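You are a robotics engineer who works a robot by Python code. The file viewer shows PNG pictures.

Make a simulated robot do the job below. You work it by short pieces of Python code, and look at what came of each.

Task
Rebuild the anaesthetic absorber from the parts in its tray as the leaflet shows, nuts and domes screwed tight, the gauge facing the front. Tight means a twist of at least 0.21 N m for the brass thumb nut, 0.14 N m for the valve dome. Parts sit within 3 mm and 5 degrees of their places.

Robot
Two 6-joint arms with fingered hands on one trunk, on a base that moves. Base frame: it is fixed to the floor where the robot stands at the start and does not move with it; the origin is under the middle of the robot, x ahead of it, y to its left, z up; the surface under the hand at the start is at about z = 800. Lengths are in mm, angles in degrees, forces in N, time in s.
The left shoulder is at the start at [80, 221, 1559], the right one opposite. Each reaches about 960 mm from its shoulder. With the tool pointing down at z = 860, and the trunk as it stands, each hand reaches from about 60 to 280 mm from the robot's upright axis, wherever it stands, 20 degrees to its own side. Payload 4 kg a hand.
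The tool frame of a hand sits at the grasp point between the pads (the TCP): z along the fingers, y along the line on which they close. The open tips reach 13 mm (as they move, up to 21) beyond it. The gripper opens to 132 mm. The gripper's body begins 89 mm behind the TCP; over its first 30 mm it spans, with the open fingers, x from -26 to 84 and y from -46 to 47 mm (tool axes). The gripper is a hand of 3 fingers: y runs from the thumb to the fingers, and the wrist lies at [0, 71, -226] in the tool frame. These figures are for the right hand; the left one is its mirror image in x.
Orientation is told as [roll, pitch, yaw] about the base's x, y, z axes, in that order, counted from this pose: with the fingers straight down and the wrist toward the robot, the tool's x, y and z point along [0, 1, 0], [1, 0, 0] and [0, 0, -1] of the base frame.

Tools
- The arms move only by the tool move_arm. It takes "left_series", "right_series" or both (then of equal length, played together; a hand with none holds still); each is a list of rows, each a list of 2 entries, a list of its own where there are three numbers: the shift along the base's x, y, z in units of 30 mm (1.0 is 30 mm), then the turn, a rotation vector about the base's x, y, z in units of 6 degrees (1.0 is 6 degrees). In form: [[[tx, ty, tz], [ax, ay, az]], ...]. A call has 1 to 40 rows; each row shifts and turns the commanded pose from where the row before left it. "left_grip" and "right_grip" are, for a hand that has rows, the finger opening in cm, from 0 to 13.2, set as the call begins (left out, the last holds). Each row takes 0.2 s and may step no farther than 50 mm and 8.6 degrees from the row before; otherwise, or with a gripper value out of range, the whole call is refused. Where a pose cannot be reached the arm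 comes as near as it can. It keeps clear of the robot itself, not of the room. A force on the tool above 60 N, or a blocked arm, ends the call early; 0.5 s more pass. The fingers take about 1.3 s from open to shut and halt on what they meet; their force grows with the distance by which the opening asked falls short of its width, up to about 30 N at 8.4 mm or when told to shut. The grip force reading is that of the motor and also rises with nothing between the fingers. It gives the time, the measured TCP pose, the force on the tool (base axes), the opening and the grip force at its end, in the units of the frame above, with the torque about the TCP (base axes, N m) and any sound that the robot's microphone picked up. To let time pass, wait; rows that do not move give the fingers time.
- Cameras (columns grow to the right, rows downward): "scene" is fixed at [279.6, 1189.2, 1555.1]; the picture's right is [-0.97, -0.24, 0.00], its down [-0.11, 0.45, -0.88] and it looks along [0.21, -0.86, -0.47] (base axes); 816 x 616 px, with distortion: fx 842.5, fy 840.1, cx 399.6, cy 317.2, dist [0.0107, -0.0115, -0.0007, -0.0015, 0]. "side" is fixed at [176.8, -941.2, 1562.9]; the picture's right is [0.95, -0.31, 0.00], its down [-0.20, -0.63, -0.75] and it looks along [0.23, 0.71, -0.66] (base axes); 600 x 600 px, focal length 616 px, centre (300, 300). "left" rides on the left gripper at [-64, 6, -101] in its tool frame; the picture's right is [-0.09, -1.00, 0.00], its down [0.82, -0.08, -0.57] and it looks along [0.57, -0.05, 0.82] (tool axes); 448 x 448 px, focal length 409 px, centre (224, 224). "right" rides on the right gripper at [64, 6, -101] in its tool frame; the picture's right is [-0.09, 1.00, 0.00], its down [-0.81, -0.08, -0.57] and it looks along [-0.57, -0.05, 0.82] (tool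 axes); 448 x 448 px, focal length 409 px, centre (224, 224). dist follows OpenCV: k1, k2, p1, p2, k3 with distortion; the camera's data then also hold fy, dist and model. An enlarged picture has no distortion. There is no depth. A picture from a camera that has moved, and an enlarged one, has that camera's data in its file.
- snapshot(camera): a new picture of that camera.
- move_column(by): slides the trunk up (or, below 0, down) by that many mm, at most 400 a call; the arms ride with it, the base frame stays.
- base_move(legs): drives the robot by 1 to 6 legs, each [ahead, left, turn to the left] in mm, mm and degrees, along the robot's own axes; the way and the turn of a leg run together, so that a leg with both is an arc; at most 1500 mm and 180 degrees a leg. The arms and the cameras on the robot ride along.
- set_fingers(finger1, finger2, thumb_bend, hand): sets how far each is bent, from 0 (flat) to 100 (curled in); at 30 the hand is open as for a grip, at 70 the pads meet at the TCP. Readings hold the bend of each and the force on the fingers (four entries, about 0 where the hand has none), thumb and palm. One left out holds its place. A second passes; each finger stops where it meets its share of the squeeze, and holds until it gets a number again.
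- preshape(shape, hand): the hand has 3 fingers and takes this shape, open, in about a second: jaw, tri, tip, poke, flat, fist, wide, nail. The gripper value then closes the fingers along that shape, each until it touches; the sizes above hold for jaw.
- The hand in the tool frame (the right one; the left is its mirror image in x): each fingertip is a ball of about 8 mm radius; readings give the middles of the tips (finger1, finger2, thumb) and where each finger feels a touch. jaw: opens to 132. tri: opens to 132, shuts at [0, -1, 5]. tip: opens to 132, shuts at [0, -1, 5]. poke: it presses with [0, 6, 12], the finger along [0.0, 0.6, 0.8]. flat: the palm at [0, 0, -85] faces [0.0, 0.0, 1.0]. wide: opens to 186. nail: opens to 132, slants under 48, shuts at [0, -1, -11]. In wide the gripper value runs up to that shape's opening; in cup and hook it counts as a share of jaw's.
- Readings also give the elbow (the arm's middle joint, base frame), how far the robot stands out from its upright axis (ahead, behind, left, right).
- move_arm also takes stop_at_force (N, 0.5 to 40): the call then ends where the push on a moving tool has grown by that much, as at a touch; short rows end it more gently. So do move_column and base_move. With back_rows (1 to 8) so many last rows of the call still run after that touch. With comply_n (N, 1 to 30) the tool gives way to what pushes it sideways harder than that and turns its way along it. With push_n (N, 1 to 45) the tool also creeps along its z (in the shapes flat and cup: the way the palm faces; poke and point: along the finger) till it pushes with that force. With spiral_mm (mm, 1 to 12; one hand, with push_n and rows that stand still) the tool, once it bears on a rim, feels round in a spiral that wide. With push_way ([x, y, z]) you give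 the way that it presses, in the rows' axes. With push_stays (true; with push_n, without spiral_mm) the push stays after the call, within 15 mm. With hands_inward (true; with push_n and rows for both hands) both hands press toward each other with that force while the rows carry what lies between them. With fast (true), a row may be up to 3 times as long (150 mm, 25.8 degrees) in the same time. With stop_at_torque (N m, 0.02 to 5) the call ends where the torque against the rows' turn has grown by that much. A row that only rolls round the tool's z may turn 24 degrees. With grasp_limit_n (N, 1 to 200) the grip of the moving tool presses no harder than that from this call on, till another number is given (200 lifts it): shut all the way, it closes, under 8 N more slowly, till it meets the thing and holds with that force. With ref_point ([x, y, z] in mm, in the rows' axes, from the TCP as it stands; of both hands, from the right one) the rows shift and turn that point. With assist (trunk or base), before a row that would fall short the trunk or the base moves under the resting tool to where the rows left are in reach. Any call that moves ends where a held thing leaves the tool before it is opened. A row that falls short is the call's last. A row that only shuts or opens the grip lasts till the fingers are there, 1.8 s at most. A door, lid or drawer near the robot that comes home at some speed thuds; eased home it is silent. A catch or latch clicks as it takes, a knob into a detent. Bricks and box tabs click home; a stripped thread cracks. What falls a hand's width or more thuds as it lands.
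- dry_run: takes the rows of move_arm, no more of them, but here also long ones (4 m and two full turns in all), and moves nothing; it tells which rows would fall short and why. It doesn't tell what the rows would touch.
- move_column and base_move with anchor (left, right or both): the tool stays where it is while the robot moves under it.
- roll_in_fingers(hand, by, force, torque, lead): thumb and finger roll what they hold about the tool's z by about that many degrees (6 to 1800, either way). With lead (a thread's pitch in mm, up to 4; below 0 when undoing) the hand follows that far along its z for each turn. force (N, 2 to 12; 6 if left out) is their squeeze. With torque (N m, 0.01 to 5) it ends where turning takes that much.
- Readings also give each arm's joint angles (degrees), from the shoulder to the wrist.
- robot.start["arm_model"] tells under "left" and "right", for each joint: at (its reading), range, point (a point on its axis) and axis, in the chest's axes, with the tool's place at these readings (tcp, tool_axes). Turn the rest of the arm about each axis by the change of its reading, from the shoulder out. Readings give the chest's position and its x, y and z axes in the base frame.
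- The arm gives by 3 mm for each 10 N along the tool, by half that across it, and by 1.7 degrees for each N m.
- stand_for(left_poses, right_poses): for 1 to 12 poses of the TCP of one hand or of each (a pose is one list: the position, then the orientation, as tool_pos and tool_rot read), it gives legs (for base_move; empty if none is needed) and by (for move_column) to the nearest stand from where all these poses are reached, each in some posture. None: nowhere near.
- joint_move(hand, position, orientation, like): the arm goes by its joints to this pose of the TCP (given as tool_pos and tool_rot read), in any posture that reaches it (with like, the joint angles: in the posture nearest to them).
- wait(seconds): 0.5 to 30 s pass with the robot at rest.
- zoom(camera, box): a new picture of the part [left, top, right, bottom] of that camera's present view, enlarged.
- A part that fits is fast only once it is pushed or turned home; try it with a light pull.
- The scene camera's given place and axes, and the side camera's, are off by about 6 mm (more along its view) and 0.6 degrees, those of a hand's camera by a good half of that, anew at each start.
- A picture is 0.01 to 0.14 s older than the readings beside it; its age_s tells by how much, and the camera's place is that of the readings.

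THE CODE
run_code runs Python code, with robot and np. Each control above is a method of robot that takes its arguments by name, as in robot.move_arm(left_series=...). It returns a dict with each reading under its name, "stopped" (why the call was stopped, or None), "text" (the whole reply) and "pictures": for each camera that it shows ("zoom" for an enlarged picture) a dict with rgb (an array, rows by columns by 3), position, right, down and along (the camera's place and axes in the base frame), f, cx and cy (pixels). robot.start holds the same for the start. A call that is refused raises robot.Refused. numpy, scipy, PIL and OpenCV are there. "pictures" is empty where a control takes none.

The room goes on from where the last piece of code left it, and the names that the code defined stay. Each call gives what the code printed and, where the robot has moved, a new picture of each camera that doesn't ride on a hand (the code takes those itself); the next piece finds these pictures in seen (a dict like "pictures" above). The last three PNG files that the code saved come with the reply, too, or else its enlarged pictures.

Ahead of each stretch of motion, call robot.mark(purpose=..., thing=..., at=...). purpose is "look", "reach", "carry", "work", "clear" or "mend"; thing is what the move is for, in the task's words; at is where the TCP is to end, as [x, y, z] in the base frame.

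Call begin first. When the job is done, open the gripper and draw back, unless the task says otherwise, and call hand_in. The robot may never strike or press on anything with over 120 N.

Request:
begin()

```text
The code runs in /workdir/runs/start0.
t: 0.0
left_tool_pos: [600.2, 220.5, 941.9]
left_tool_rot: [0.1, 0.1, 0.0]
left_wrist_force: [0.2, 0.6, -0.2]
left_wrist_torque: [0.04, 0.0, 0.03]
left_grip_width: 131.9
left_grasp_force: 0.1
left_shape: jaw
left_bend: [30.0, 30.0, 30.0]
left_finger forces: [0.0, 0.0, 0.0, 0.0, 0.0, 0.1]
left_fingertips: [[-12.0, 73.7, 5.0], [12.3, 73.7, 4.8], [-0.5, -74.7, 3.8]]
left_joint angles: [0.0, 39.4, 0.0, 35.8, 0.0, -115.1, 0.0]
left_elbow: [348.5, 221.4, 1288.8]
right_tool_pos: [215.8, -624.5, 941.5]
right_tool_rot: [0.0, 0.1, -0.1]
right_wrist_force: [0.1, -0.2, 0.4]
right_wrist_torque: [0.01, 0.0, 0.0]
right_grip_width: 132.0
right_grasp_force: 0.0
right_shape: jaw
right_bend: [30.0, 30.0, 30.0]
right_finger forces: [0.0, 0.0, 0.0, 0.1, 0.0, 0.0]
right_fingertips: [[12.1, 73.1, 5.0], [-12.0, 73.3, 5.3], [0.3, -74.6, 4.5]]
right_joint angles: [63.3, 10.9, 0.0, 80.5, -37.0, -107.9, -69.7]
right_elbow: [128.3, -314.1, 1197.1]
trunk travel left (down, up): [-812.0, 28.0]
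robot x, y, heading: [2.4, 0.1, 0.1]
stands out: [726.0, 290.0, 291.0, 675.0]
chest position: [3.7, -1.2, 1559.7]
chest axes: [[1.0, 0.0, -0.0024], [0.0, 1.0, 0.0009], [0.0024, -0.0009, 1.0]]
at 0 s; pictures: scene, side
```

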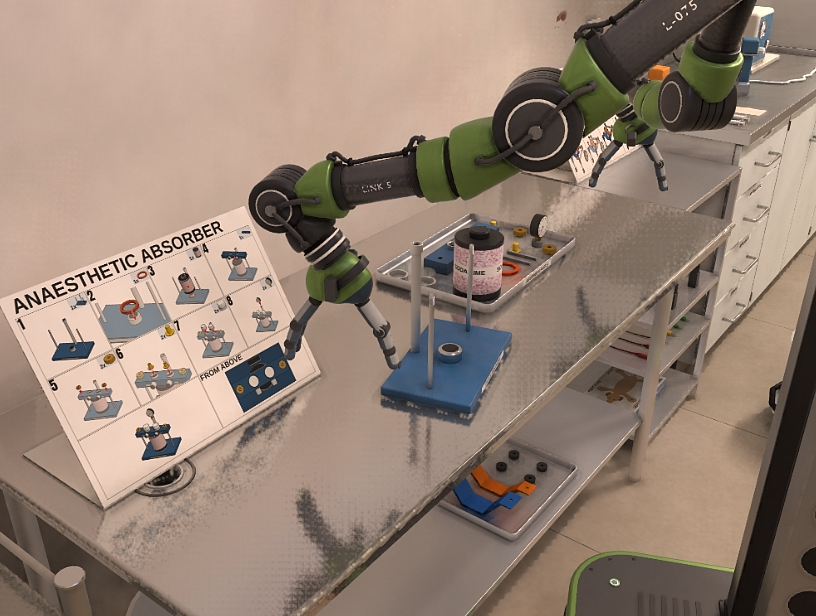

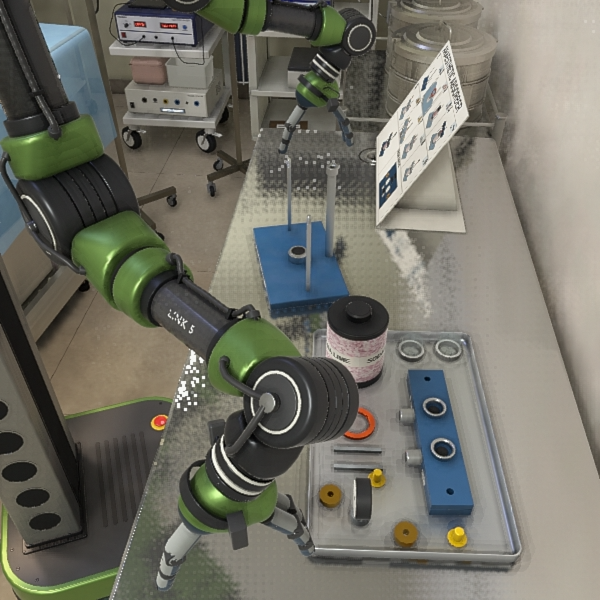

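```python
from PIL import Image
import json
def save(p,name):
    Image.fromarray(np.asarray(p['rgb']).astype(np.uint8)).save(name)
def Z(cam,box,name=None):
    r=robot.zoom(camera=cam,box=box)
    p=r['pictures']['zoom']
    if name: save(p,name)
    return p
p=Z('scene',[0,200,330,510],'a.png'); print(p['rgb'].shape,{k:v for k,v in p.items() if k!='rgb'})
p=Z('scene',[10,250,170,410],'b.png')
p=Z('scene',[150,220,310,380],'c.png')
print(robot.start.keys())
print(robot.start['arm_model'])
```

```text
(612, 816, 3) {'position': array([ 279.6, 1189.2, 1555.1]), 'right': array([-0.9712, -0.2382,  0.    ]), 'down': array([-0.1114,  0.4543, -0.8838]), 'along': array([ 0.2105, -0.8584, -0.4678]), 'f': 1659.6, 'cx': 837.5, 'cy': 231.2, 'age_s': 0.051}
dict_keys(['stopped', 'text', 't', 'left_tool_pos', 'left_tool_rot', 'left_wrist_force', 'left_wrist_torque', 'left_grip_width', 'left_grasp_force', 'left_shape', 'left_bend', 'left_finger forces', 'left_fingertips', 'left_joint angles', 'left_elbow', 'right_tool_pos', 'right_tool_rot', 'right_wrist_force', 'right_wrist_torque', 'right_grip_width', 'right_grasp_force', 'right_shape', 'right_bend', 'right_finger forces', 'right_fingertips', 'right_joint angles', 'right_elbow', 'trunk travel left (down, up)', 'robot x, y, heading', 'stands out', 'chest position', 'chest axes', 'pictures', 'arm_model'])
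{'left': {'at': [0.0, 39.36, 0.0, 35.82, 0.0, -115.11, 0.0], 'range': [[-107.0, 107.0], [-66.0, 124.0], [0.0, 0.0], [2.0, 147.0], [-164.0, 164.0], [-115.0, 115.0], [-172.0, 172.0]], 'point': [[76.0, 222.4, 103.7], [76.2, 222.3, 0.1], [147.8, 222.2, -86.7], [344.0, 222.0, -265.1], [440.3, 222.0, -329.6], [665.3, 221.9, -388.5], [620.5, 221.9, -442.3]], 'axis': [[-0.0024, 0.0009, 1.0], [0.0, -1.0, 0.0009], [0.0, 0.0, 0.0], [0.0, -1.0, 0.0009], [-0.9673, 0.0002, 0.2535], [0.0, -1.0, 0.0009], [0.64, 0.0007, 0.7684]], 'slides': [False, False, False, False, False, False, False], 'tcp': [595.4, 221.7, -614.4], 'tool_axes': [[0.0, 1.0, -0.0009], [1.0, 0.0, 0.0037], [0.0037, -0.0009, -1.0]]}, 'right': {'at': [63.26, 10.9, 0.0, 80.45, -37.02, -107.86, -69.72], 'range': [[-107.0, 107.0], [-66.0, 124.0], [0.0, 0.0], [2.0, 147.0], [-164.0, 164.0], [-115.0, 115.0], [-172.0, 172.0]], 'point': [[76.0, -219.3, 104.1], [76.2, -219.4, 0.5], [86.1, -238.5, -109.9], [125.8, -316.3, -360.3], [175.5, -414.9, -395.5], [280.1, -622.5, -389.5], [235.3, -622.5, -443.3]], 'axis': [[0.0024, -0.0009, -1.0], [-0.8931, -0.4499, -0.0017], [0.0, 0.0, 0.0], [-0.8931, -0.4499, -0.0017], [0.4498, -0.8928, 0.0255], [-0.7209, -0.346, 0.6005], [-0.6398, -0.0007, -0.7685]], 'slides': [False, False, False, False, False, False, False], 'tcp': [210.2, -622.7, -615.4], 'tool_axes': [[0.0001, 1.0, -0.001], [1.0, -0.0001, 0.0039], [0.0039, -0.001, -1.0]]}}
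at 0 s; pictures: a.png, b.png, c.png
```

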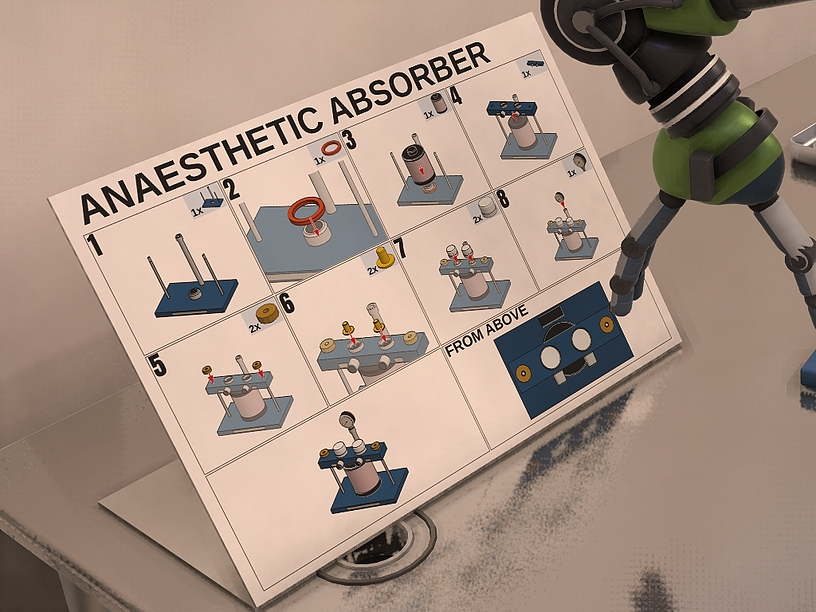

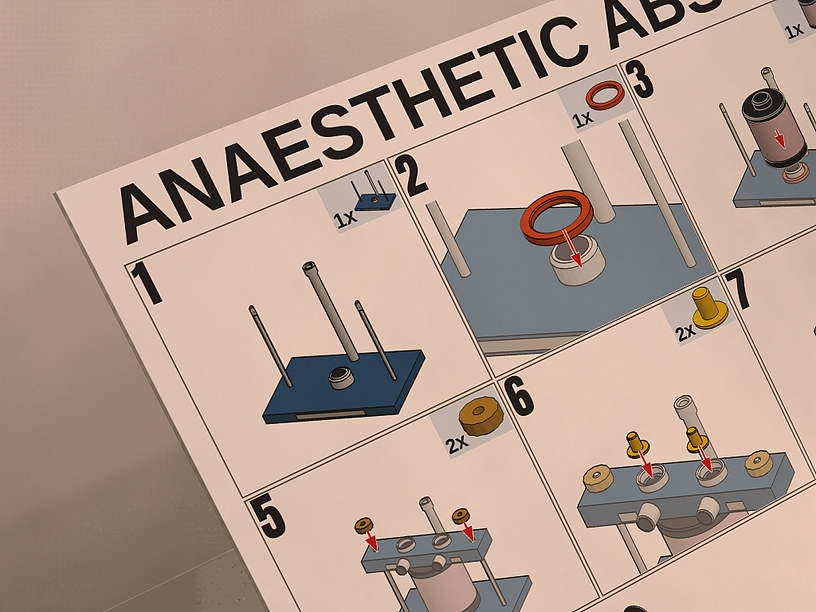

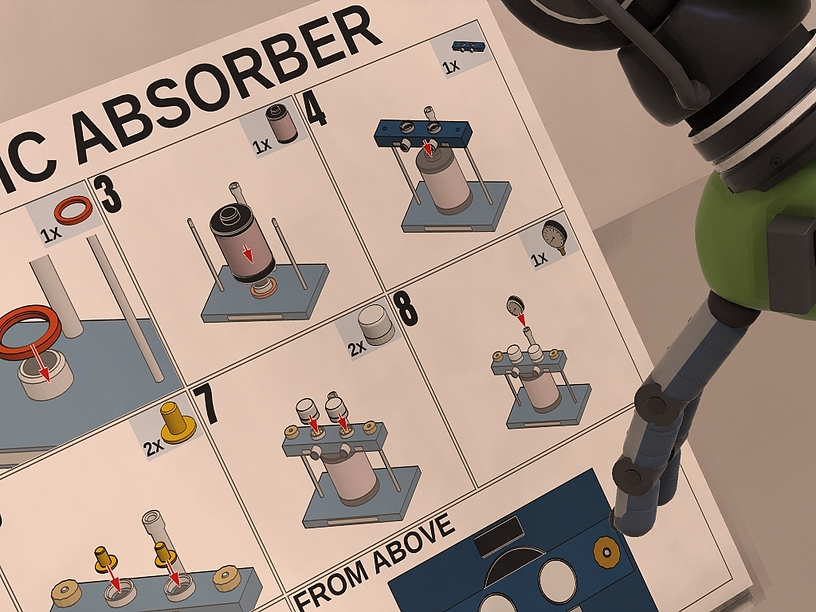

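```python
p=Z('scene',[120,400,200,470],'a.png')
p=Z('scene',[215,335,305,415],'b.png')
p=Z('side',[300,285,530,570],'c.png')
```

```text
at 0 s; pictures: a.png, b.png, c.png
```

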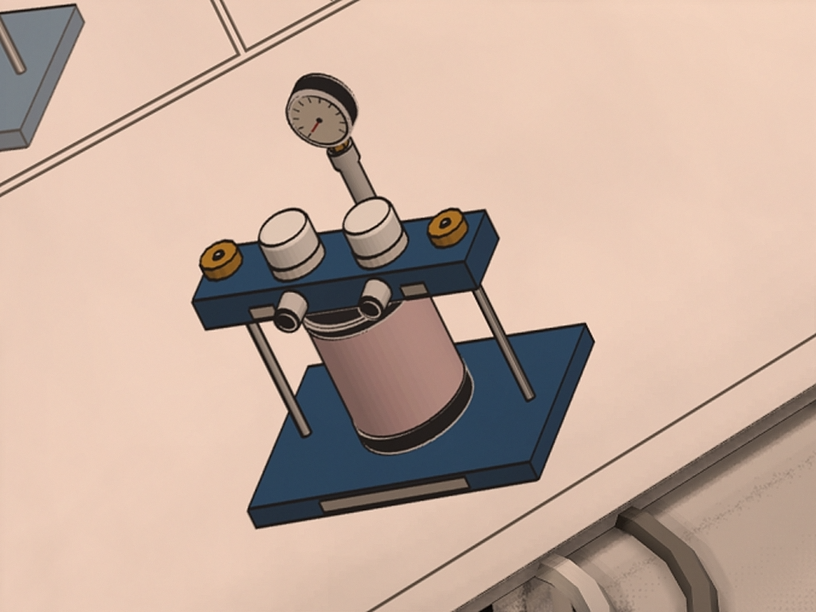

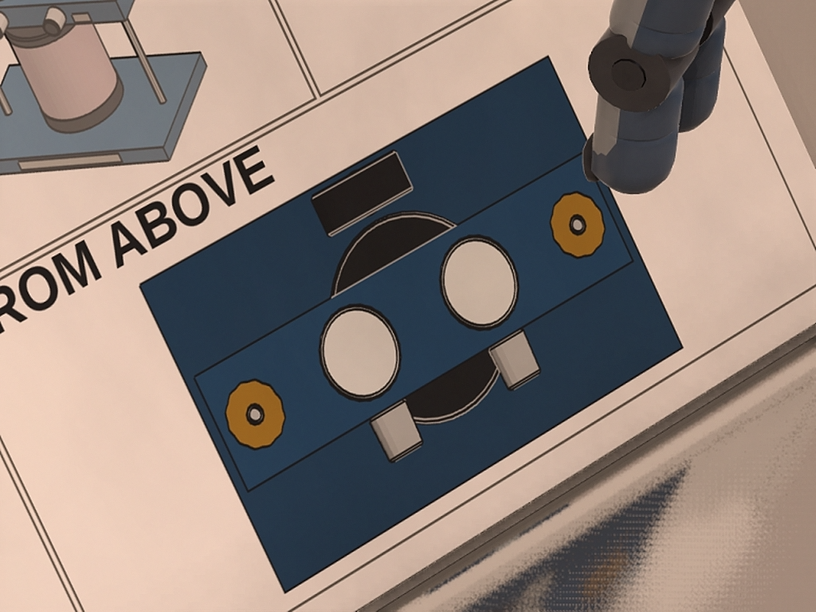

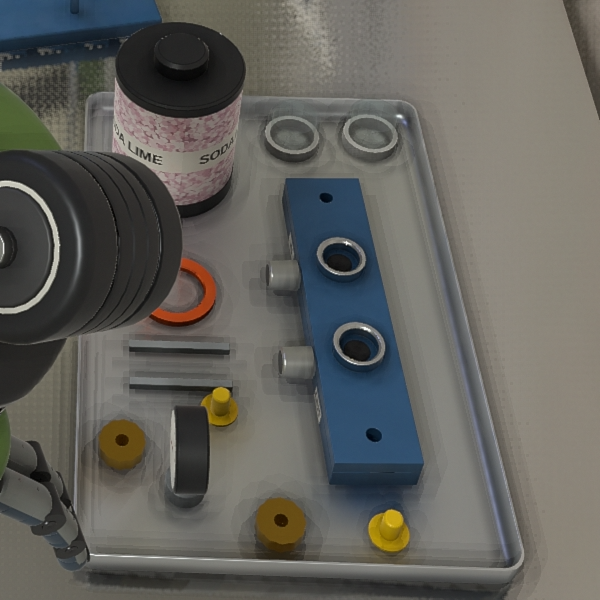

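```python
p=Z('scene',[370,190,590,330],'a.png')
p=Z('scene',[360,230,540,430],'b.png')
p=Z('side',[230,145,400,325],'c.png')
```

```text
at 0 s; pictures: a.png, b.png, c.png
```

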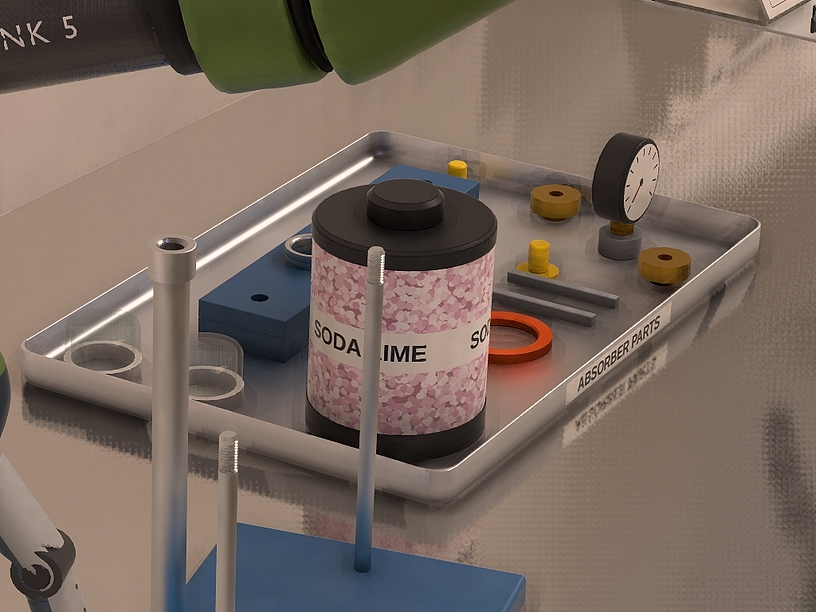

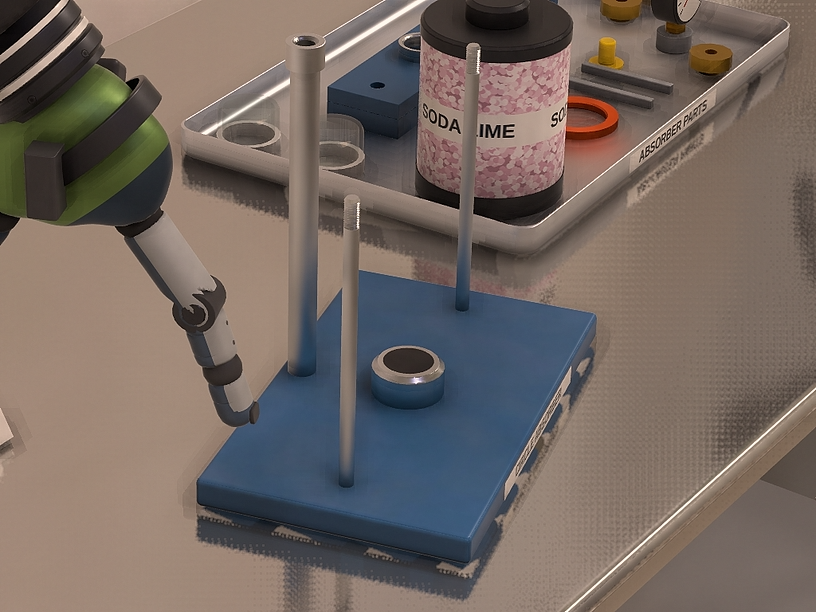

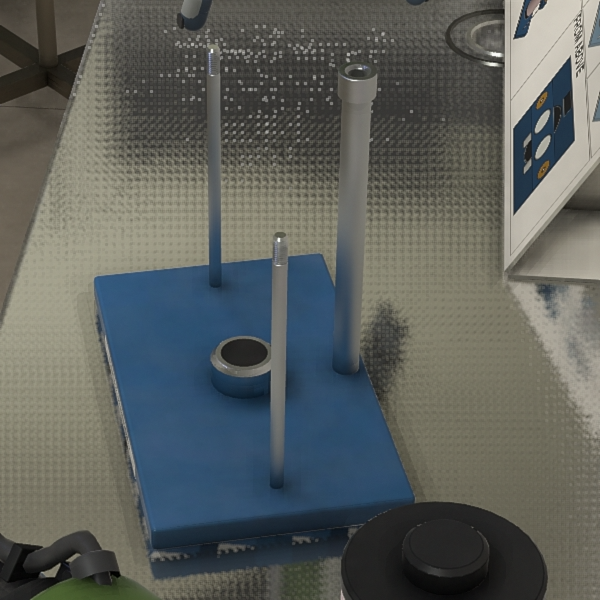

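```python
P={}
P['sc1']=Z('scene',[490,205,580,285],'a.png')
P['sc2']=Z('scene',[375,225,465,305],'b.png')
P['sd1']=Z('side',[305,440,425,560],'c.png')
```

```text
at 0 s; pictures: a.png, b.png, c.png
```

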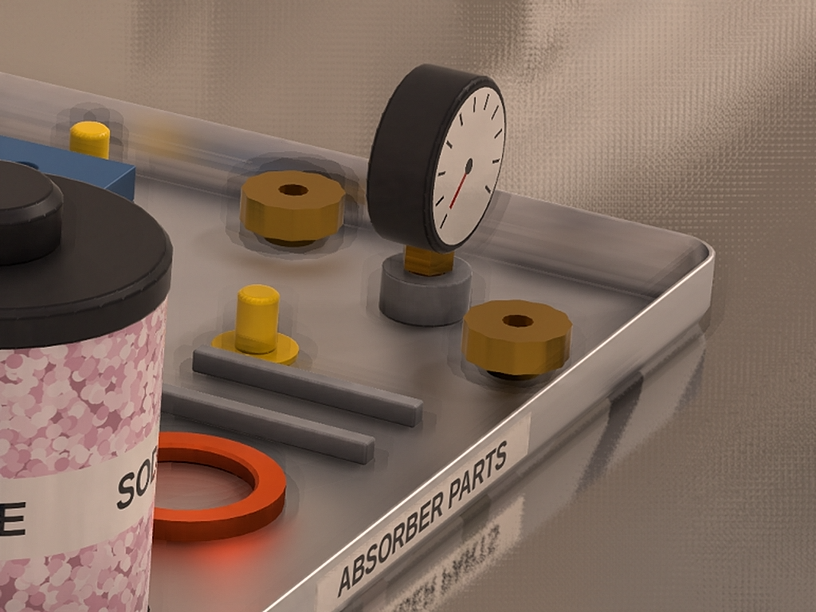

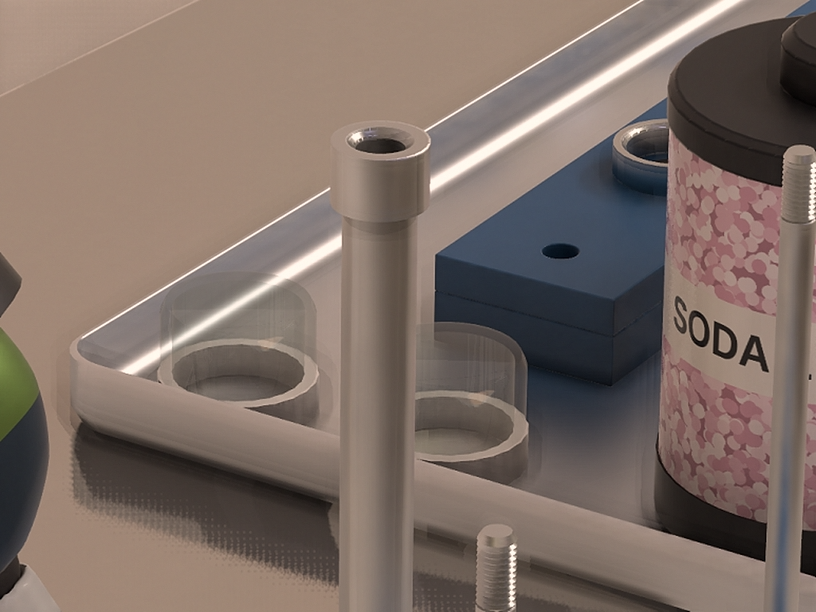

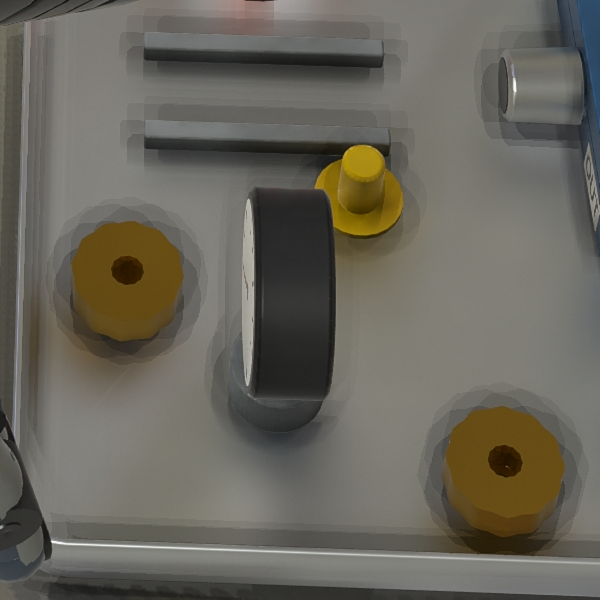

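```python
P['sd2']=Z('side',[380,325,480,425],'a.png')
P['sd3']=Z('side',[385,420,505,560],'b.png')
P['sd4']=Z('side',[300,285,440,450],'c.png')
for k in P: print(k,P[k]['f'],P[k]['cx'],P[k]['cy'])
```

```text
sc1 6433.7 -626.4 858.6
sc2 6427.0 252.0 705.1
sd1 3081.2 -25.0 -700.0
sd2 3697.5 -480.0 -150.0
sd3 2641.0 -321.4 -514.3
sd4 2240.9 45.5 54.5
at 0 s; pictures: a.png, b.png, c.png
```

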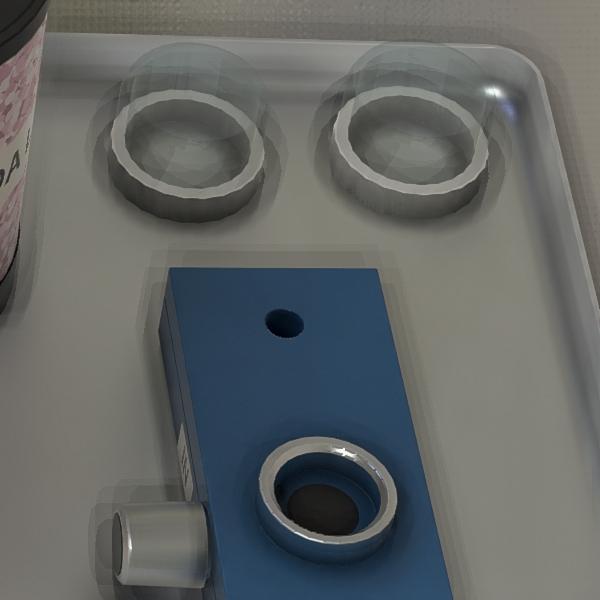

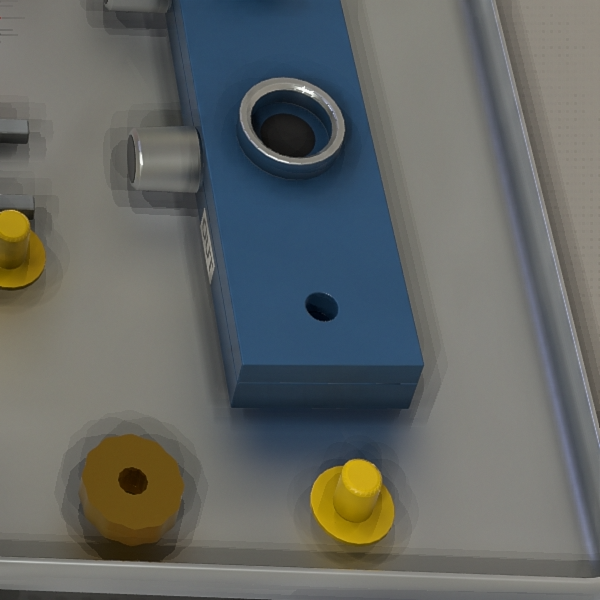

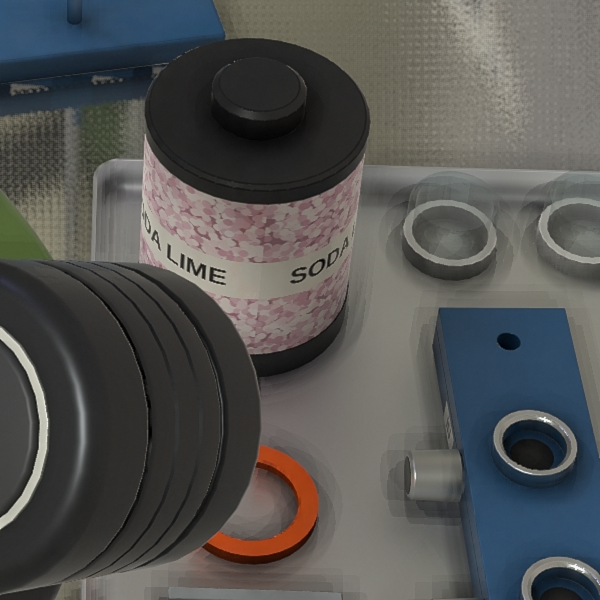

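```python
P['sc3']=Z('scene',[375,310,525,422],'a.png')
P['sd5']=Z('side',[245,210,355,320],'b.png')
P['sd6']=Z('side',[265,145,355,235],'c.png')
```

```text
at 0 s; pictures: a.png, b.png, c.png
```

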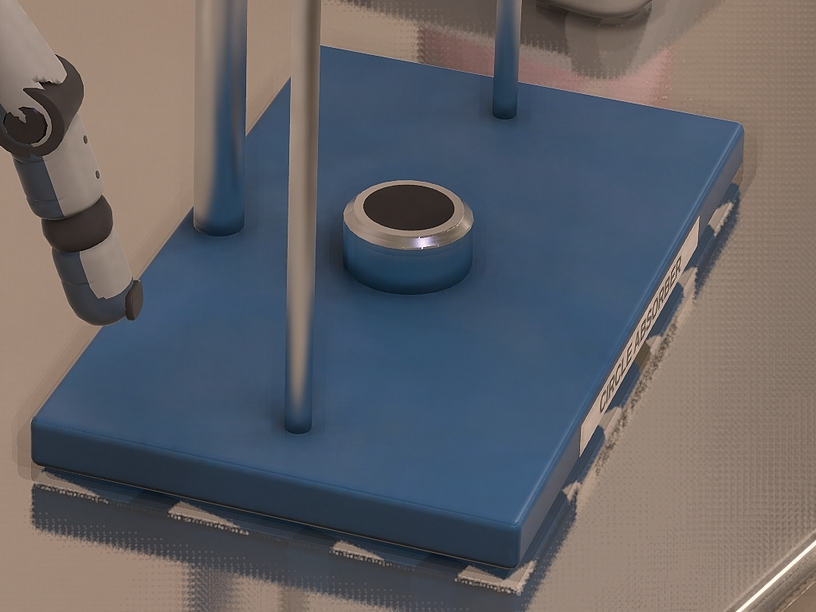

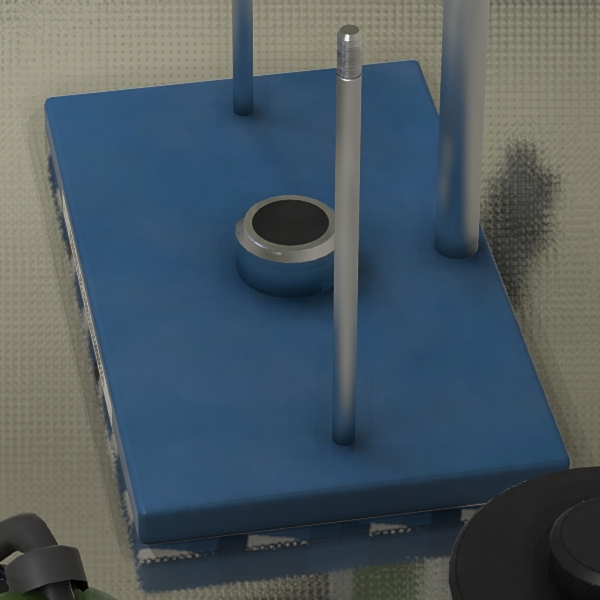

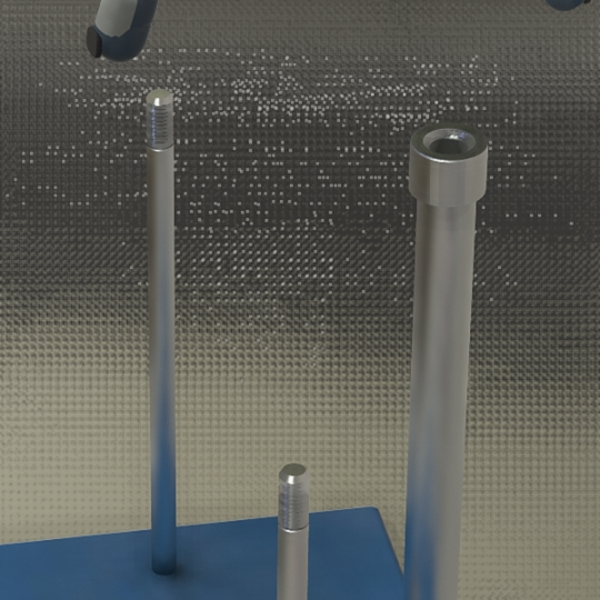

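```python
def ray(p,u,v):
    d=np.array(p['along'])+np.array(p['right'])*(u-p['cx'])/p['f']+np.array(p['down'])*(v-p['cy'])/p['f']
    return np.array(p['position'],float),d/np.linalg.norm(d)
def tri(*obs):
    A=np.zeros((3,3));b=np.zeros(3);rs=[]
    for p,u,v in obs:
        o,d=ray(p,u,v);M=np.eye(3)-np.outer(d,d);A+=M;b+=M@o;rs.append((o,M))
    x=np.linalg.solve(A,b)
    return x,[float(np.linalg.norm(M@(x-o))) for o,M in rs]
def onz(p,u,v,z):
    o,d=ray(p,u,v);return o+d*(z-o[2])/d[2]
def proj(p,x):
    d=np.array(x,float)-p['position'];z=d@p['along']
    return np.array([p['cx']+p['f']*(d@p['right'])/z,p['cy']+p['f']*(d@p['down'])/z])
np.set_printoptions(precision=1,suppress=True)
F={
'spigot':[('sc3',408,206),('sd5',290,221)],
'rodLbase':[('sc3',298,427),('sd5',243,110)],
'rodRbase':[('sc3',505,114),('sd5',343,438)],
'rodLtop':[('sc2',497,531),('sd6',160,94)],
'rodRtop':[('sc2',799,151),('sd6',293,470)],
'post':[('sc2',381,140),('sd6',449,143)],
'postbase':[('sc3',219,224),('sd5',457,245)],
'cFL':[('sc3',520,525),('sd5',46,99)],
'cBL':[('sc3',33,419),('sd5',417,61)],
'cFR':[('sc3',742,123),('sd5',139,514)],
'nutA':[('sc1',517,321),('sd1',127,270)],
'nutB':[('sc1',293,190),('sd1',505,461)],
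'discA':[('sc1',258,292),('sd1',363,162)],
'discB':[('sc1',90,128),('sd3',361,477)],
'headholeL':[('sc2',560,251),('sd2',284,323)],
'headcFL':[('sc2',612,299),('sd2',169,268)],
'headcBL':[('sc2',436,256),('sd2',377,268)],
'domeBring':[('sc2',239,372),('sd2',411,141)],
'domeAring':[('sc2',447,425),('sd2',187,143)],
}
for k,o in F.items():
    print(k,*tri(*[(P[a],u,v) for a,u,v in o]))
```

```text
spigot [479.8 -22.  844.3] [10.205698703690901, 10.205698703691192]
rodLbase [492.9  77.6 823.5] [10.370612140506308, 10.370612140506474]
rodRbase [ 466.2 -121.2  825.9] [9.545581692472961, 9.545581692472918]
rodLtop [493.3  77.1 989.5] [10.43796564127833, 10.437965641278398]
rodRtop [ 466.7 -121.7  991.6] [10.084468684256535, 10.084468684256487]
post [ 541.3  -29.3 1023.1] [10.857437821447075, 10.857437821447148]
postbase [541.2 -28.9 824.8] [10.291158263162098, 10.291158263161929]
cFL [422.4 108.7 821.9] [9.471132880942069, 9.471132880942136]
cBL [569.1  91.8 822.2] [11.159650045469807, 11.15965004547008]
cFR [ 390.  -137.1  825. ] [9.4096721806815, 9.409672180681515]
nutA [ 358.8 -532.2  830.9] [7.549642713623968, 7.549642713624059]
nutB [ 431.5 -612.   831.8] [8.155835706948078, 8.15583570694788]
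discA [ 431.1 -523.1  835.3] [8.557186155492866, 8.557186155492976]
discB [ 495.  -633.2  836.5] [9.083783033025767, 9.08378303302577]
headholeL [ 572.  -393.3  839.1] [10.25117998691704, 10.251179986917217]
headcFL [ 552.1 -366.5  838.8] [10.37766383278474, 10.377663832784972]
headcBL [ 604.5 -382.7  838.4] [10.252389087041625, 10.252389087041637]
domeBring [ 646.3 -329.9  822.1] [10.977741816742169, 10.977741816742213]
domeAring [ 585.6 -312.1  822.3] [10.44328676811565, 10.443286768116126]
at 0 s; pictures: none, as the robot has not moved
```

```python
def S(cam,name=None):
    p=robot.snapshot(camera=cam)['pictures'][cam]
    if name: save(p,name)
    return p
P['L0']=S('left','a.png');P['R0']=S('right','b.png')
print({k:v for k,v in P['L0'].items() if k!='rgb'})
print({k:v for k,v in P['R0'].items() if k!='rgb'})
np.set_printoptions(precision=5,suppress=True)
for k in ['sc1','sd1','L0','R0']: print(k,[repr(P[k][q]) for q in ['position','right','down','along']])
```

```text
{'position': array([ 608. ,  154.9, 1043.3]), 'right': array([-1. , -0.1,  0. ]), 'down': array([-0.1,  0.8,  0.6]), 'along': array([-0.1,  0.6, -0.8]), 'f': 409.0, 'cx': 224.0, 'cy': 224.0, 'age_s': 0.031}
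{'position': array([ 219.8, -560.3, 1044. ]), 'right': array([ 1. , -0.1, -0. ]), 'down': array([-0.1, -0.8,  0.6]), 'along': array([-0.1, -0.6, -0.8]), 'f': 409.0, 'cx': 224.0, 'cy': 224.0, 'age_s': 0.051}
sc1 ['array([ 279.6, 1189.2, 1555.1])', 'array([-0.9712, -0.2382,  0.    ])', 'array([-0.1114,  0.4543, -0.8838])', 'array([ 0.2105, -0.8584, -0.4678])']
sd1 ['array([ 176.8, -941.2, 1562.9])', 'array([ 0.9515, -0.3075,  0.    ])', 'array([-0.2033, -0.6291, -0.7502])', 'array([ 0.2307,  0.7139, -0.6612])']
L0 ['array([ 608. ,  154.9, 1043.3])', 'array([-0.9957, -0.0931,  0.0016])', 'array([-0.0752,  0.8142,  0.5757])', 'array([-0.0549,  0.573 , -0.8177])']
R0 ['array([ 219.8, -560.3, 1044. ])', 'array([ 0.9957, -0.0926, -0.0014])', 'array([-0.075 , -0.8158,  0.5734])', 'array([-0.0542, -0.5708, -0.8192])']
at 0 s; pictures: a.png, b.png
```

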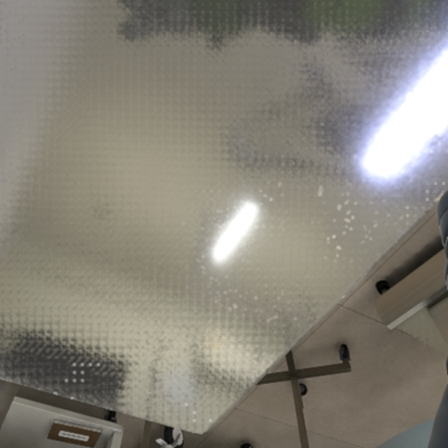

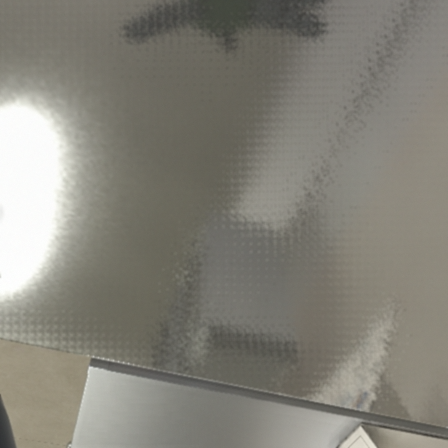

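```python
from scipy.spatial.transform import Rotation as Rot
import cv2
np.set_printoptions(precision=2,suppress=True)
R0=np.array([[0,1,0],[1,0,0],[0,0,-1]],float).T
def Rm(rpy): return Rot.from_euler('xyz',rpy,degrees=True).as_matrix()@R0
def tips(r,h):
    R=Rm(r[h+'_tool_rot']);return [np.array(r[h+'_tool_pos'])+R@np.array(t) for t in r[h+'_fingertips']]
def draw(p,pts,name=None,rad=8.0,col=(0,255,0)):
    im=np.ascontiguousarray(p['rgb']).copy()
    for x in pts:
        u=proj(p,x);z=(np.array(x)-p['position'])@p['along']
        cv2.circle(im,(int(u[0]*16),int(u[1]*16)),int(16*rad*p['f']/z),col,1,cv2.LINE_AA,4)
        cv2.circle(im,(int(u[0]*16),int(u[1]*16)),16,col,-1,cv2.LINE_AA,4)
    if name: Image.fromarray(im).save(name)
    return im
st=robot.start
P['scL']=Z('scene',[275,275,411,377]);P['sdL']=Z('side',[268,80,368,180])
P['scR']=Z('scene',[560,100,696,202]);P['sdR']=Z('side',[145,425,320,600])
TL=tips(st,'left');TR=tips(st,'right')
a=draw(P['scL'],TL);b=draw(P['sdL'],TL);c=draw(P['scR'],TR);d=draw(P['sdR'],TR)
Image.fromarray(a).save('a.png');Image.fromarray(c).save('b.png');Image.fromarray(np.hstack([b,d])).save('c.png')
print(TL,TR)
```

```text
[array([673.89, 208.51, 936.75]), array([673.89, 232.81, 936.99]), array([525.49, 220.01, 938.23])] [array([ 288.91, -612.53,  936.37]), array([ 289.07, -636.63,  936.07]), array([ 141.19, -624.07,  937.13])]
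at 0 s; pictures: a.png, b.png, c.png
```

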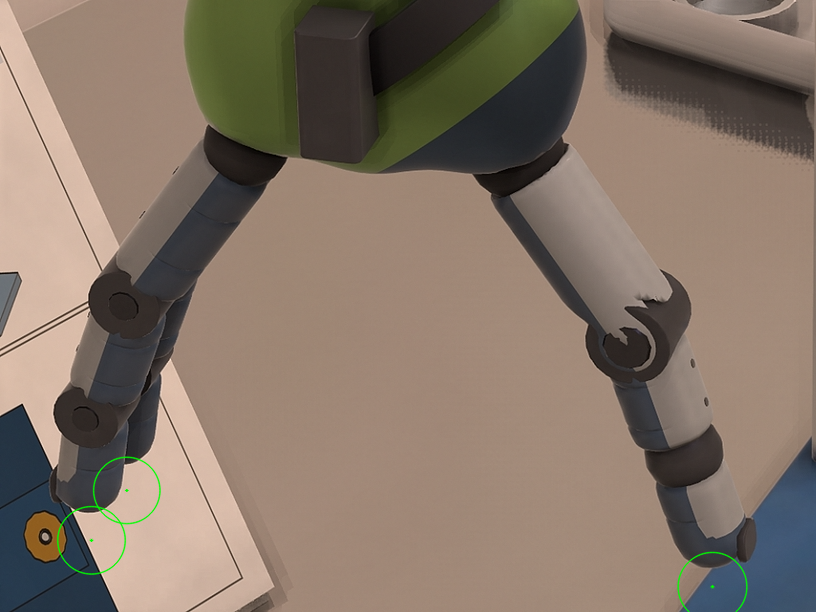

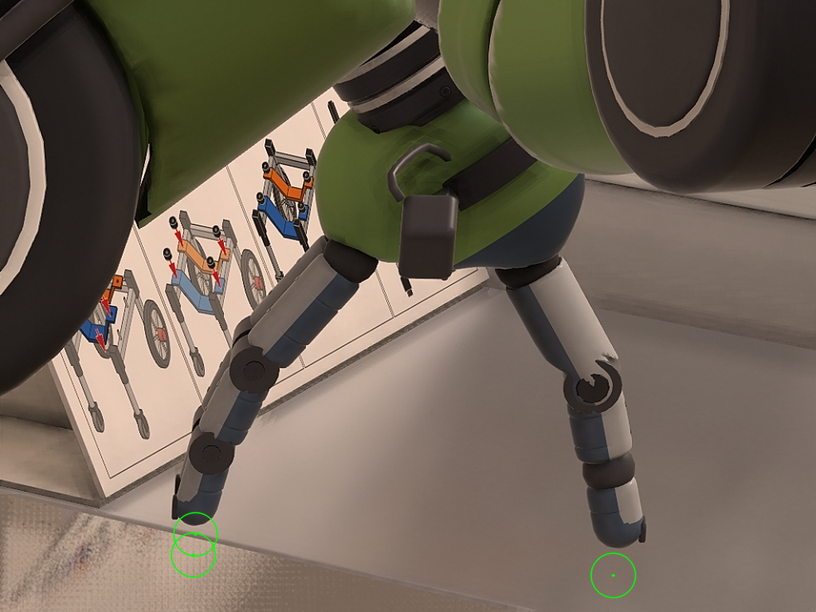

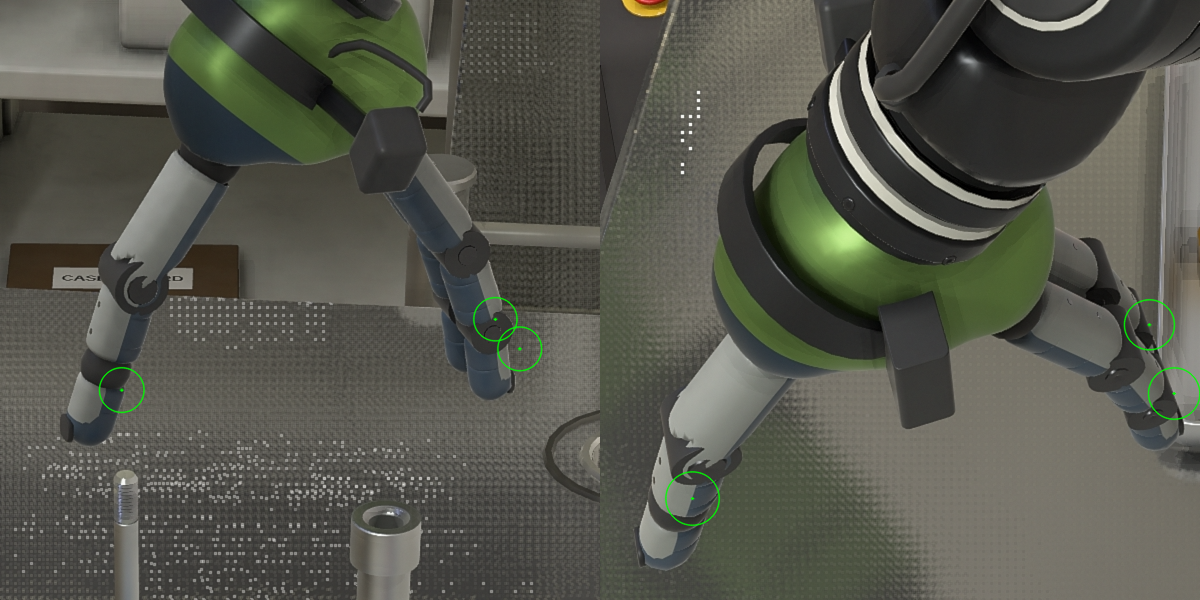

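```python
from scipy.optimize import least_squares
def camof(k): return {'sc':'scene','sd':'side'}.get(k[:2], 'left' if k[0]=='L' else 'right')
def corr(p,c):
    # c: 6-vector in the camera's own axes (shift mm, rot deg)
    B=np.array([p['right'],p['down'],p['along']],float).T
    U,_,Vt=np.linalg.svd(B);B=U@Vt
    q=dict(p);q['position']=np.array(p['position'],float)+B@c[:3]
    B2=B@Rot.from_rotvec(c[3:6],degrees=True).as_matrix()
    q['right'],q['down'],q['along']=B2.T
    return q
CAL={k:np.zeros(6) for k in ['scene','side','left','right']}
def C(k): return corr(P[k],CAL[camof(k)])
KN=[('scL',TL[1],89,480),('scL',TL[2],710,533),('scL',TL[0],123,431),('scR',TR[0],196,503),('scR',TR[2],615,524),
('sdL',TL[0],491,378),('sdL',TL[1],466,350),('sdL',TL[2],93,422),('sdR',TR[1],554,423),('sdR',TR[2],66,543)]
def mmres(q,x,u,v):
    z=(x-q['position'])@q['along'];return (proj(q,x)-[u,v])*z/q['f']
VERT=[('rodLbase','rodLtop'),('rodRbase','rodRtop'),('postbase','post')]
LEVEL=[['rodLbase','rodRbase','postbase'],['cFL','cBL','cFR'],['rodLtop','rodRtop'],['nutA','nutB'],['discA','discB'],['headholeL','headcFL','headcBL'],['domeAring','domeBring']]
def BA(verbose=True):
    names=list(F);cams=list(CAL)
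    x0=np.concatenate([CAL[c] for c in cams]+[tri(*[(C(a),u,v) for a,u,v in F[n]])[0] for n in names])
    used=set(a for n in names for a,_,_ in F[n])|set(k[0] for k in KN)
    def f(x):
        cal={c:x[6*i:6*i+6] for i,c in enumerate(cams)}
        X={n:x[24+3*i:27+3*i] for i,n in enumerate(names)}
        Q={k:corr(P[k],cal[camof(k)]) for k in used}
        r=[]
        for c in cams:
            s=1 if c in('scene','side') else 0.55
            r+=list(cal[c]/(s*np.array([5,5,8,.5,.5,.5])))
        for k,pt,u,v in KN: r+=list(mmres(Q[k],pt,u,v)/(0.9 if k[0]=='s' else 0.6))
        for n in names:
            for a,u,v in F[n]: r+=list(mmres(Q[a],X[n],u,v)/0.4)
        for a,b in VERT: r+=list((X[a]-X[b])[:2]/0.5)
        for g in LEVEL:
            for a in g[1:]: r.append((X[a][2]-X[g[0]][2])/0.4)
        return np.array(r)
    s=least_squares(f,x0,loss='soft_l1',f_scale=2)
    for i,c in enumerate(cams): CAL[c]=s.x[6*i:6*i+6]
    X={n:s.x[24+3*i:27+3*i] for i,n in enumerate(names)}
    if verbose:
        print(CAL)
        for k,pt,u,v in KN: print(k,mmres(C(k),pt,u,v),end='; ')
        print()
        for n in names: print(n,X[n],[round(float(np.linalg.norm(mmres(C(a),X[n],u,v))),1) for a,u,v in F[n]])
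    return X
X=BA()
```

```text
{'scene': array([ 1.21,  5.  ,  1.63, -0.42, -0.03, -0.04]), 'side': array([ 3.24, -5.33,  4.39,  0.29,  0.29,  0.1 ]), 'left': array([-0.,  0., -0.,  0., -0., -0.]), 'right': array([ 0.,  0., -0.,  0., -0.,  0.])}
scL [-0.28  0.43]; scL [-0.16 -1.06]; scL [0.07 0.31]; scR [-0.23  0.09]; scR [ 0.45 -0.05]; sdL [-0.2   0.56]; sdL [ 0.05 -0.09]; sdL [-0.48 -0.29]; sdR [0.09 1.59]; sdR [ 0.43 -1.68]; 
spigot [485.52  -5.84 840.04] [0.2, 0.2]
rodLbase [498.66  93.2  820.44] [0.1, 0.1]
rodRbase [ 472.1  -104.89  820.44] [0.2, 0.1]
rodLtop [498.84  93.06 986.37] [0.1, 0.1]
rodRtop [ 472.35 -104.91  986.32] [0.3, 0.2]
post [ 546.86  -14.52 1018.92] [0.2, 0.2]
postbase [546.93 -14.23 820.48] [0.3, 0.4]
cFL [428.2  125.66 819.24] [0.3, 0.3]
cBL [574.74 106.   819.25] [0.1, 0.1]
cFR [ 395.73 -119.45  819.2 ] [0.5, 0.6]
nutA [ 364.35 -516.82  819.55] [0.1, 0.1]
nutB [ 437.42 -598.53  819.6 ] [0.2, 0.2]
discA [ 436.95 -508.51  824.38] [0.0, 0.0]
discB [ 501.2  -620.74  824.41] [0.1, 0.0]
headholeL [ 578.08 -379.78  830.44] [0.1, 0.1]
headcFL [ 558.14 -352.51  830.46] [0.3, 0.3]
headcBL [ 610.55 -369.73  830.28] [0.3, 0.2]
domeBring [ 652.36 -317.2   814.62] [0.1, 0.1]
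domeAring [ 591.55 -298.44  814.7 ] [0.1, 0.0]
at 0 s; pictures: none, as the robot has not moved
```

```python
P['sc4']=Z('scene',[440,218,530,308],'a.png')
def rep(name,k,pts,z):
    xs=[onz(C(k),u,v,z) for u,v in pts];print(name,[x.round(1) for x in xs]);return xs
rep('headholeR','sd3',[(321,306)],830.4)
rep('headcorn R','sd3',[(241,365),(423,365)],830.4)
rep('head hole diam','sd3',[(305,306),(338,306)],830.4)
for z in (836,838,840):
    rep('seatL','sd2',[(328,490),(259,490),(397,490)],z);rep('seatR','sd3',[(292,121),(239,121),(345,121)],z)
def width(k,x,u1,u2):
    q=C(k);d=np.array(x)-q['position'];z=d@q['along'];
    a=np.arctan((u1-q['cx'])/q['f']);b=np.arctan((u2-q['cx'])/q['f'])
    return 2*np.hypot(z,d@q['right'])*np.sin(abs(b-a)/2)
print('spigot',width('sc3',X['spigot'],343,474),'rod',width('sd6',X['rodLtop'],148,174),'post',width('sc2',X['post'],331,431),width('sc2',X['post'],341,417),'bore',width('sc2',X['post'],353,407))
print('nut',width('sc1',X['nutA'],462,573),'disc',width('sc1',X['discA'],212,299),width('sc1',X['discA'],236,280),'dome',width('sc2',X['domeBring'],158,320),width('sc2',X['domeBring'],174,304))
print('gauge dial',tri((C('sc1'),469,165),(C('sd1'),247,290)))
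```

```text
headholeR [array([ 514.9, -569. ,  830.4])]
headcorn R [array([ 481.8, -579.4,  830.4]), array([ 534.7, -596.8,  830.4])]
head hole diam [array([ 510.2, -567.4,  830.4]), array([ 520. , -570.6,  830.4])]
seatL [array([ 560. , -437.3,  836. ]), array([ 543.6, -431.9,  836. ]), array([ 576.5, -442.7,  836. ])]
seatR [array([ 536.5, -507.9,  836. ]), array([ 519.9, -502.4,  836. ]), array([ 553.1, -513.3,  836. ])]
seatL [array([ 559. , -438.7,  838. ]), array([ 542.6, -433.3,  838. ]), array([ 575.4, -444. ,  838. ])]
seatR [array([ 535.5, -509. ,  838. ]), array([ 519. , -503.6,  838. ]), array([ 552.1, -514.4,  838. ])]
seatL [array([ 558., -440.,  840.]), array([ 541.7, -434.7,  840. ]), array([ 574.3, -445.4,  840. ])]
seatR [array([ 534.6, -510.2,  840. ]), array([ 518.1, -504.8,  840. ]), array([ 551.1, -515.6,  840. ])]
spigot 40.02667771802211 rod 7.53458423030402 post 20.81186204803149 15.817412971585167 bore 11.238715927783293
nut 30.973151697843395 disc 24.509304301003127 12.394407916787587 dome 43.243535336024436 34.70258354106032
gauge dial (array([ 383.64, -550.08,  851.98]), [0.1904849260434102, 0.19048492604337947])
at 0 s; pictures: a.png
```

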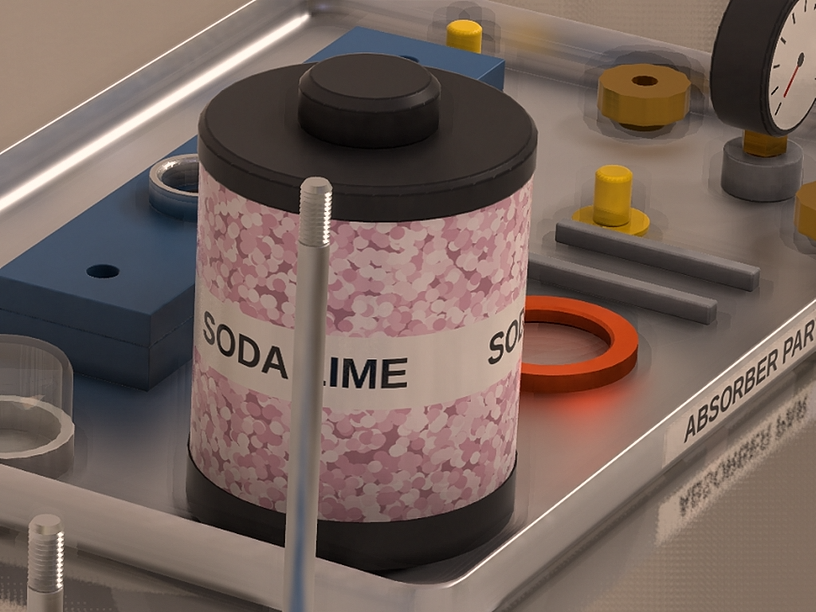

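```python
def circ(c,r,n=72):
    t=np.linspace(0,2*np.pi,n+1);return np.array(c,float)+np.c_[r*np.cos(t),r*np.sin(t),0*t]
def over(q,curves,name=None,col=(0,255,0),im=None):
    im=np.ascontiguousarray(q['rgb']).copy() if im is None else im
    for cv_ in curves:
        u=np.array([proj(q,x) for x in cv_])
        cv2.polylines(im,[((u-0.5)*16).astype(np.int32)],False,col,1,cv2.LINE_AA,4)
    if name: Image.fromarray(im).save(name)
    return im
def fitcirc(obs,c0,r0,zfix=None,rfix=None):
    # obs: list of (cam,[(u,v),...])
    def f(x):
        z=x[2] if zfix is None else zfix; rr=x[3] if rfix is None else rfix
        r=[]
        for q,pts in obs:
            cu=np.array([proj(q,y) for y in circ([x[0],x[1],z],rr,360)])
            s=((np.array([x[0],x[1],z])-q['position'])@q['along'])/q['f']
            for p_ in pts:
                a=cu[:-1];b=cu[1:];d=b-a;t=np.clip(((p_-a)*d).sum(1)/(d*d).sum(1),0,1)
                e=p_-(a+t[:,None]*d);i=np.argmin((e*e).sum(1));r.append(s*(d[i,0]*e[i,1]-d[i,1]*e[i,0])/np.linalg.norm(d[i]))
        return np.array(r+[1e-3*(x[2]-c0[2]),1e-3*(x[3]-r0)])
    s=least_squares(f,list(c0)+[r0],diff_step=1e-5)
    x=s.x.copy()
    if zfix is not None:x[2]=zfix
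    if rfix is not None:x[3]=rfix
    return x,float(np.sqrt(np.mean(s.fun[:-2]**2)))
ct=tri((C('sc4'),370,80),(C('sd4'),259,85));print('can top',ct)
print('can d',width('sc4',ct[0],198,538),width('sc4',ct[0],298,441))
g=fitcirc([(C('sc4'),[(638,341),(600,307),(540,296),(590,373),(530,376),(625,358)]),(C('sd4'),[(319,497),(300,459),(262,446),(300,539),(255,553),(215,545)])],[440,-420,812],28);print('gasket outer',g)
g2=fitcirc([(C('sc4'),[(611,341),(580,315),(540,309),(570,362),(530,364)]),(C('sd4'),[(300,497),(285,470),(262,462),(285,527),(250,537)])],g[0][:3],20);print('gasket inner',g2)
c=ct[0]
cur=[circ(c,16),circ(c-[0,0,14],19),circ(c-[0,0,14],45),circ([c[0],c[1],805],45),circ(g[0][:3],g[0][3]),circ(g2[0][:3],g2[0][3]),circ([*g[0][:2],805],g[0][3])]
over(C('sc4'),cur,'a.png');over(C('sd4'),cur,'b.png');
```

```text
can top (array([ 487.35, -297.72,  935.16]), [0.16318791437489755, 0.1631879143747424])
can d 95.21406411808078 40.058027255981685
gasket outer (array([ 446.26, -408.51,  810.59,   29.16]), 0.4753583384506339)
gasket inner (array([ 446.24, -408.67,  810.35,   20.79]), 0.47111556796110865)
at 0 s; pictures: a.png, b.png
```

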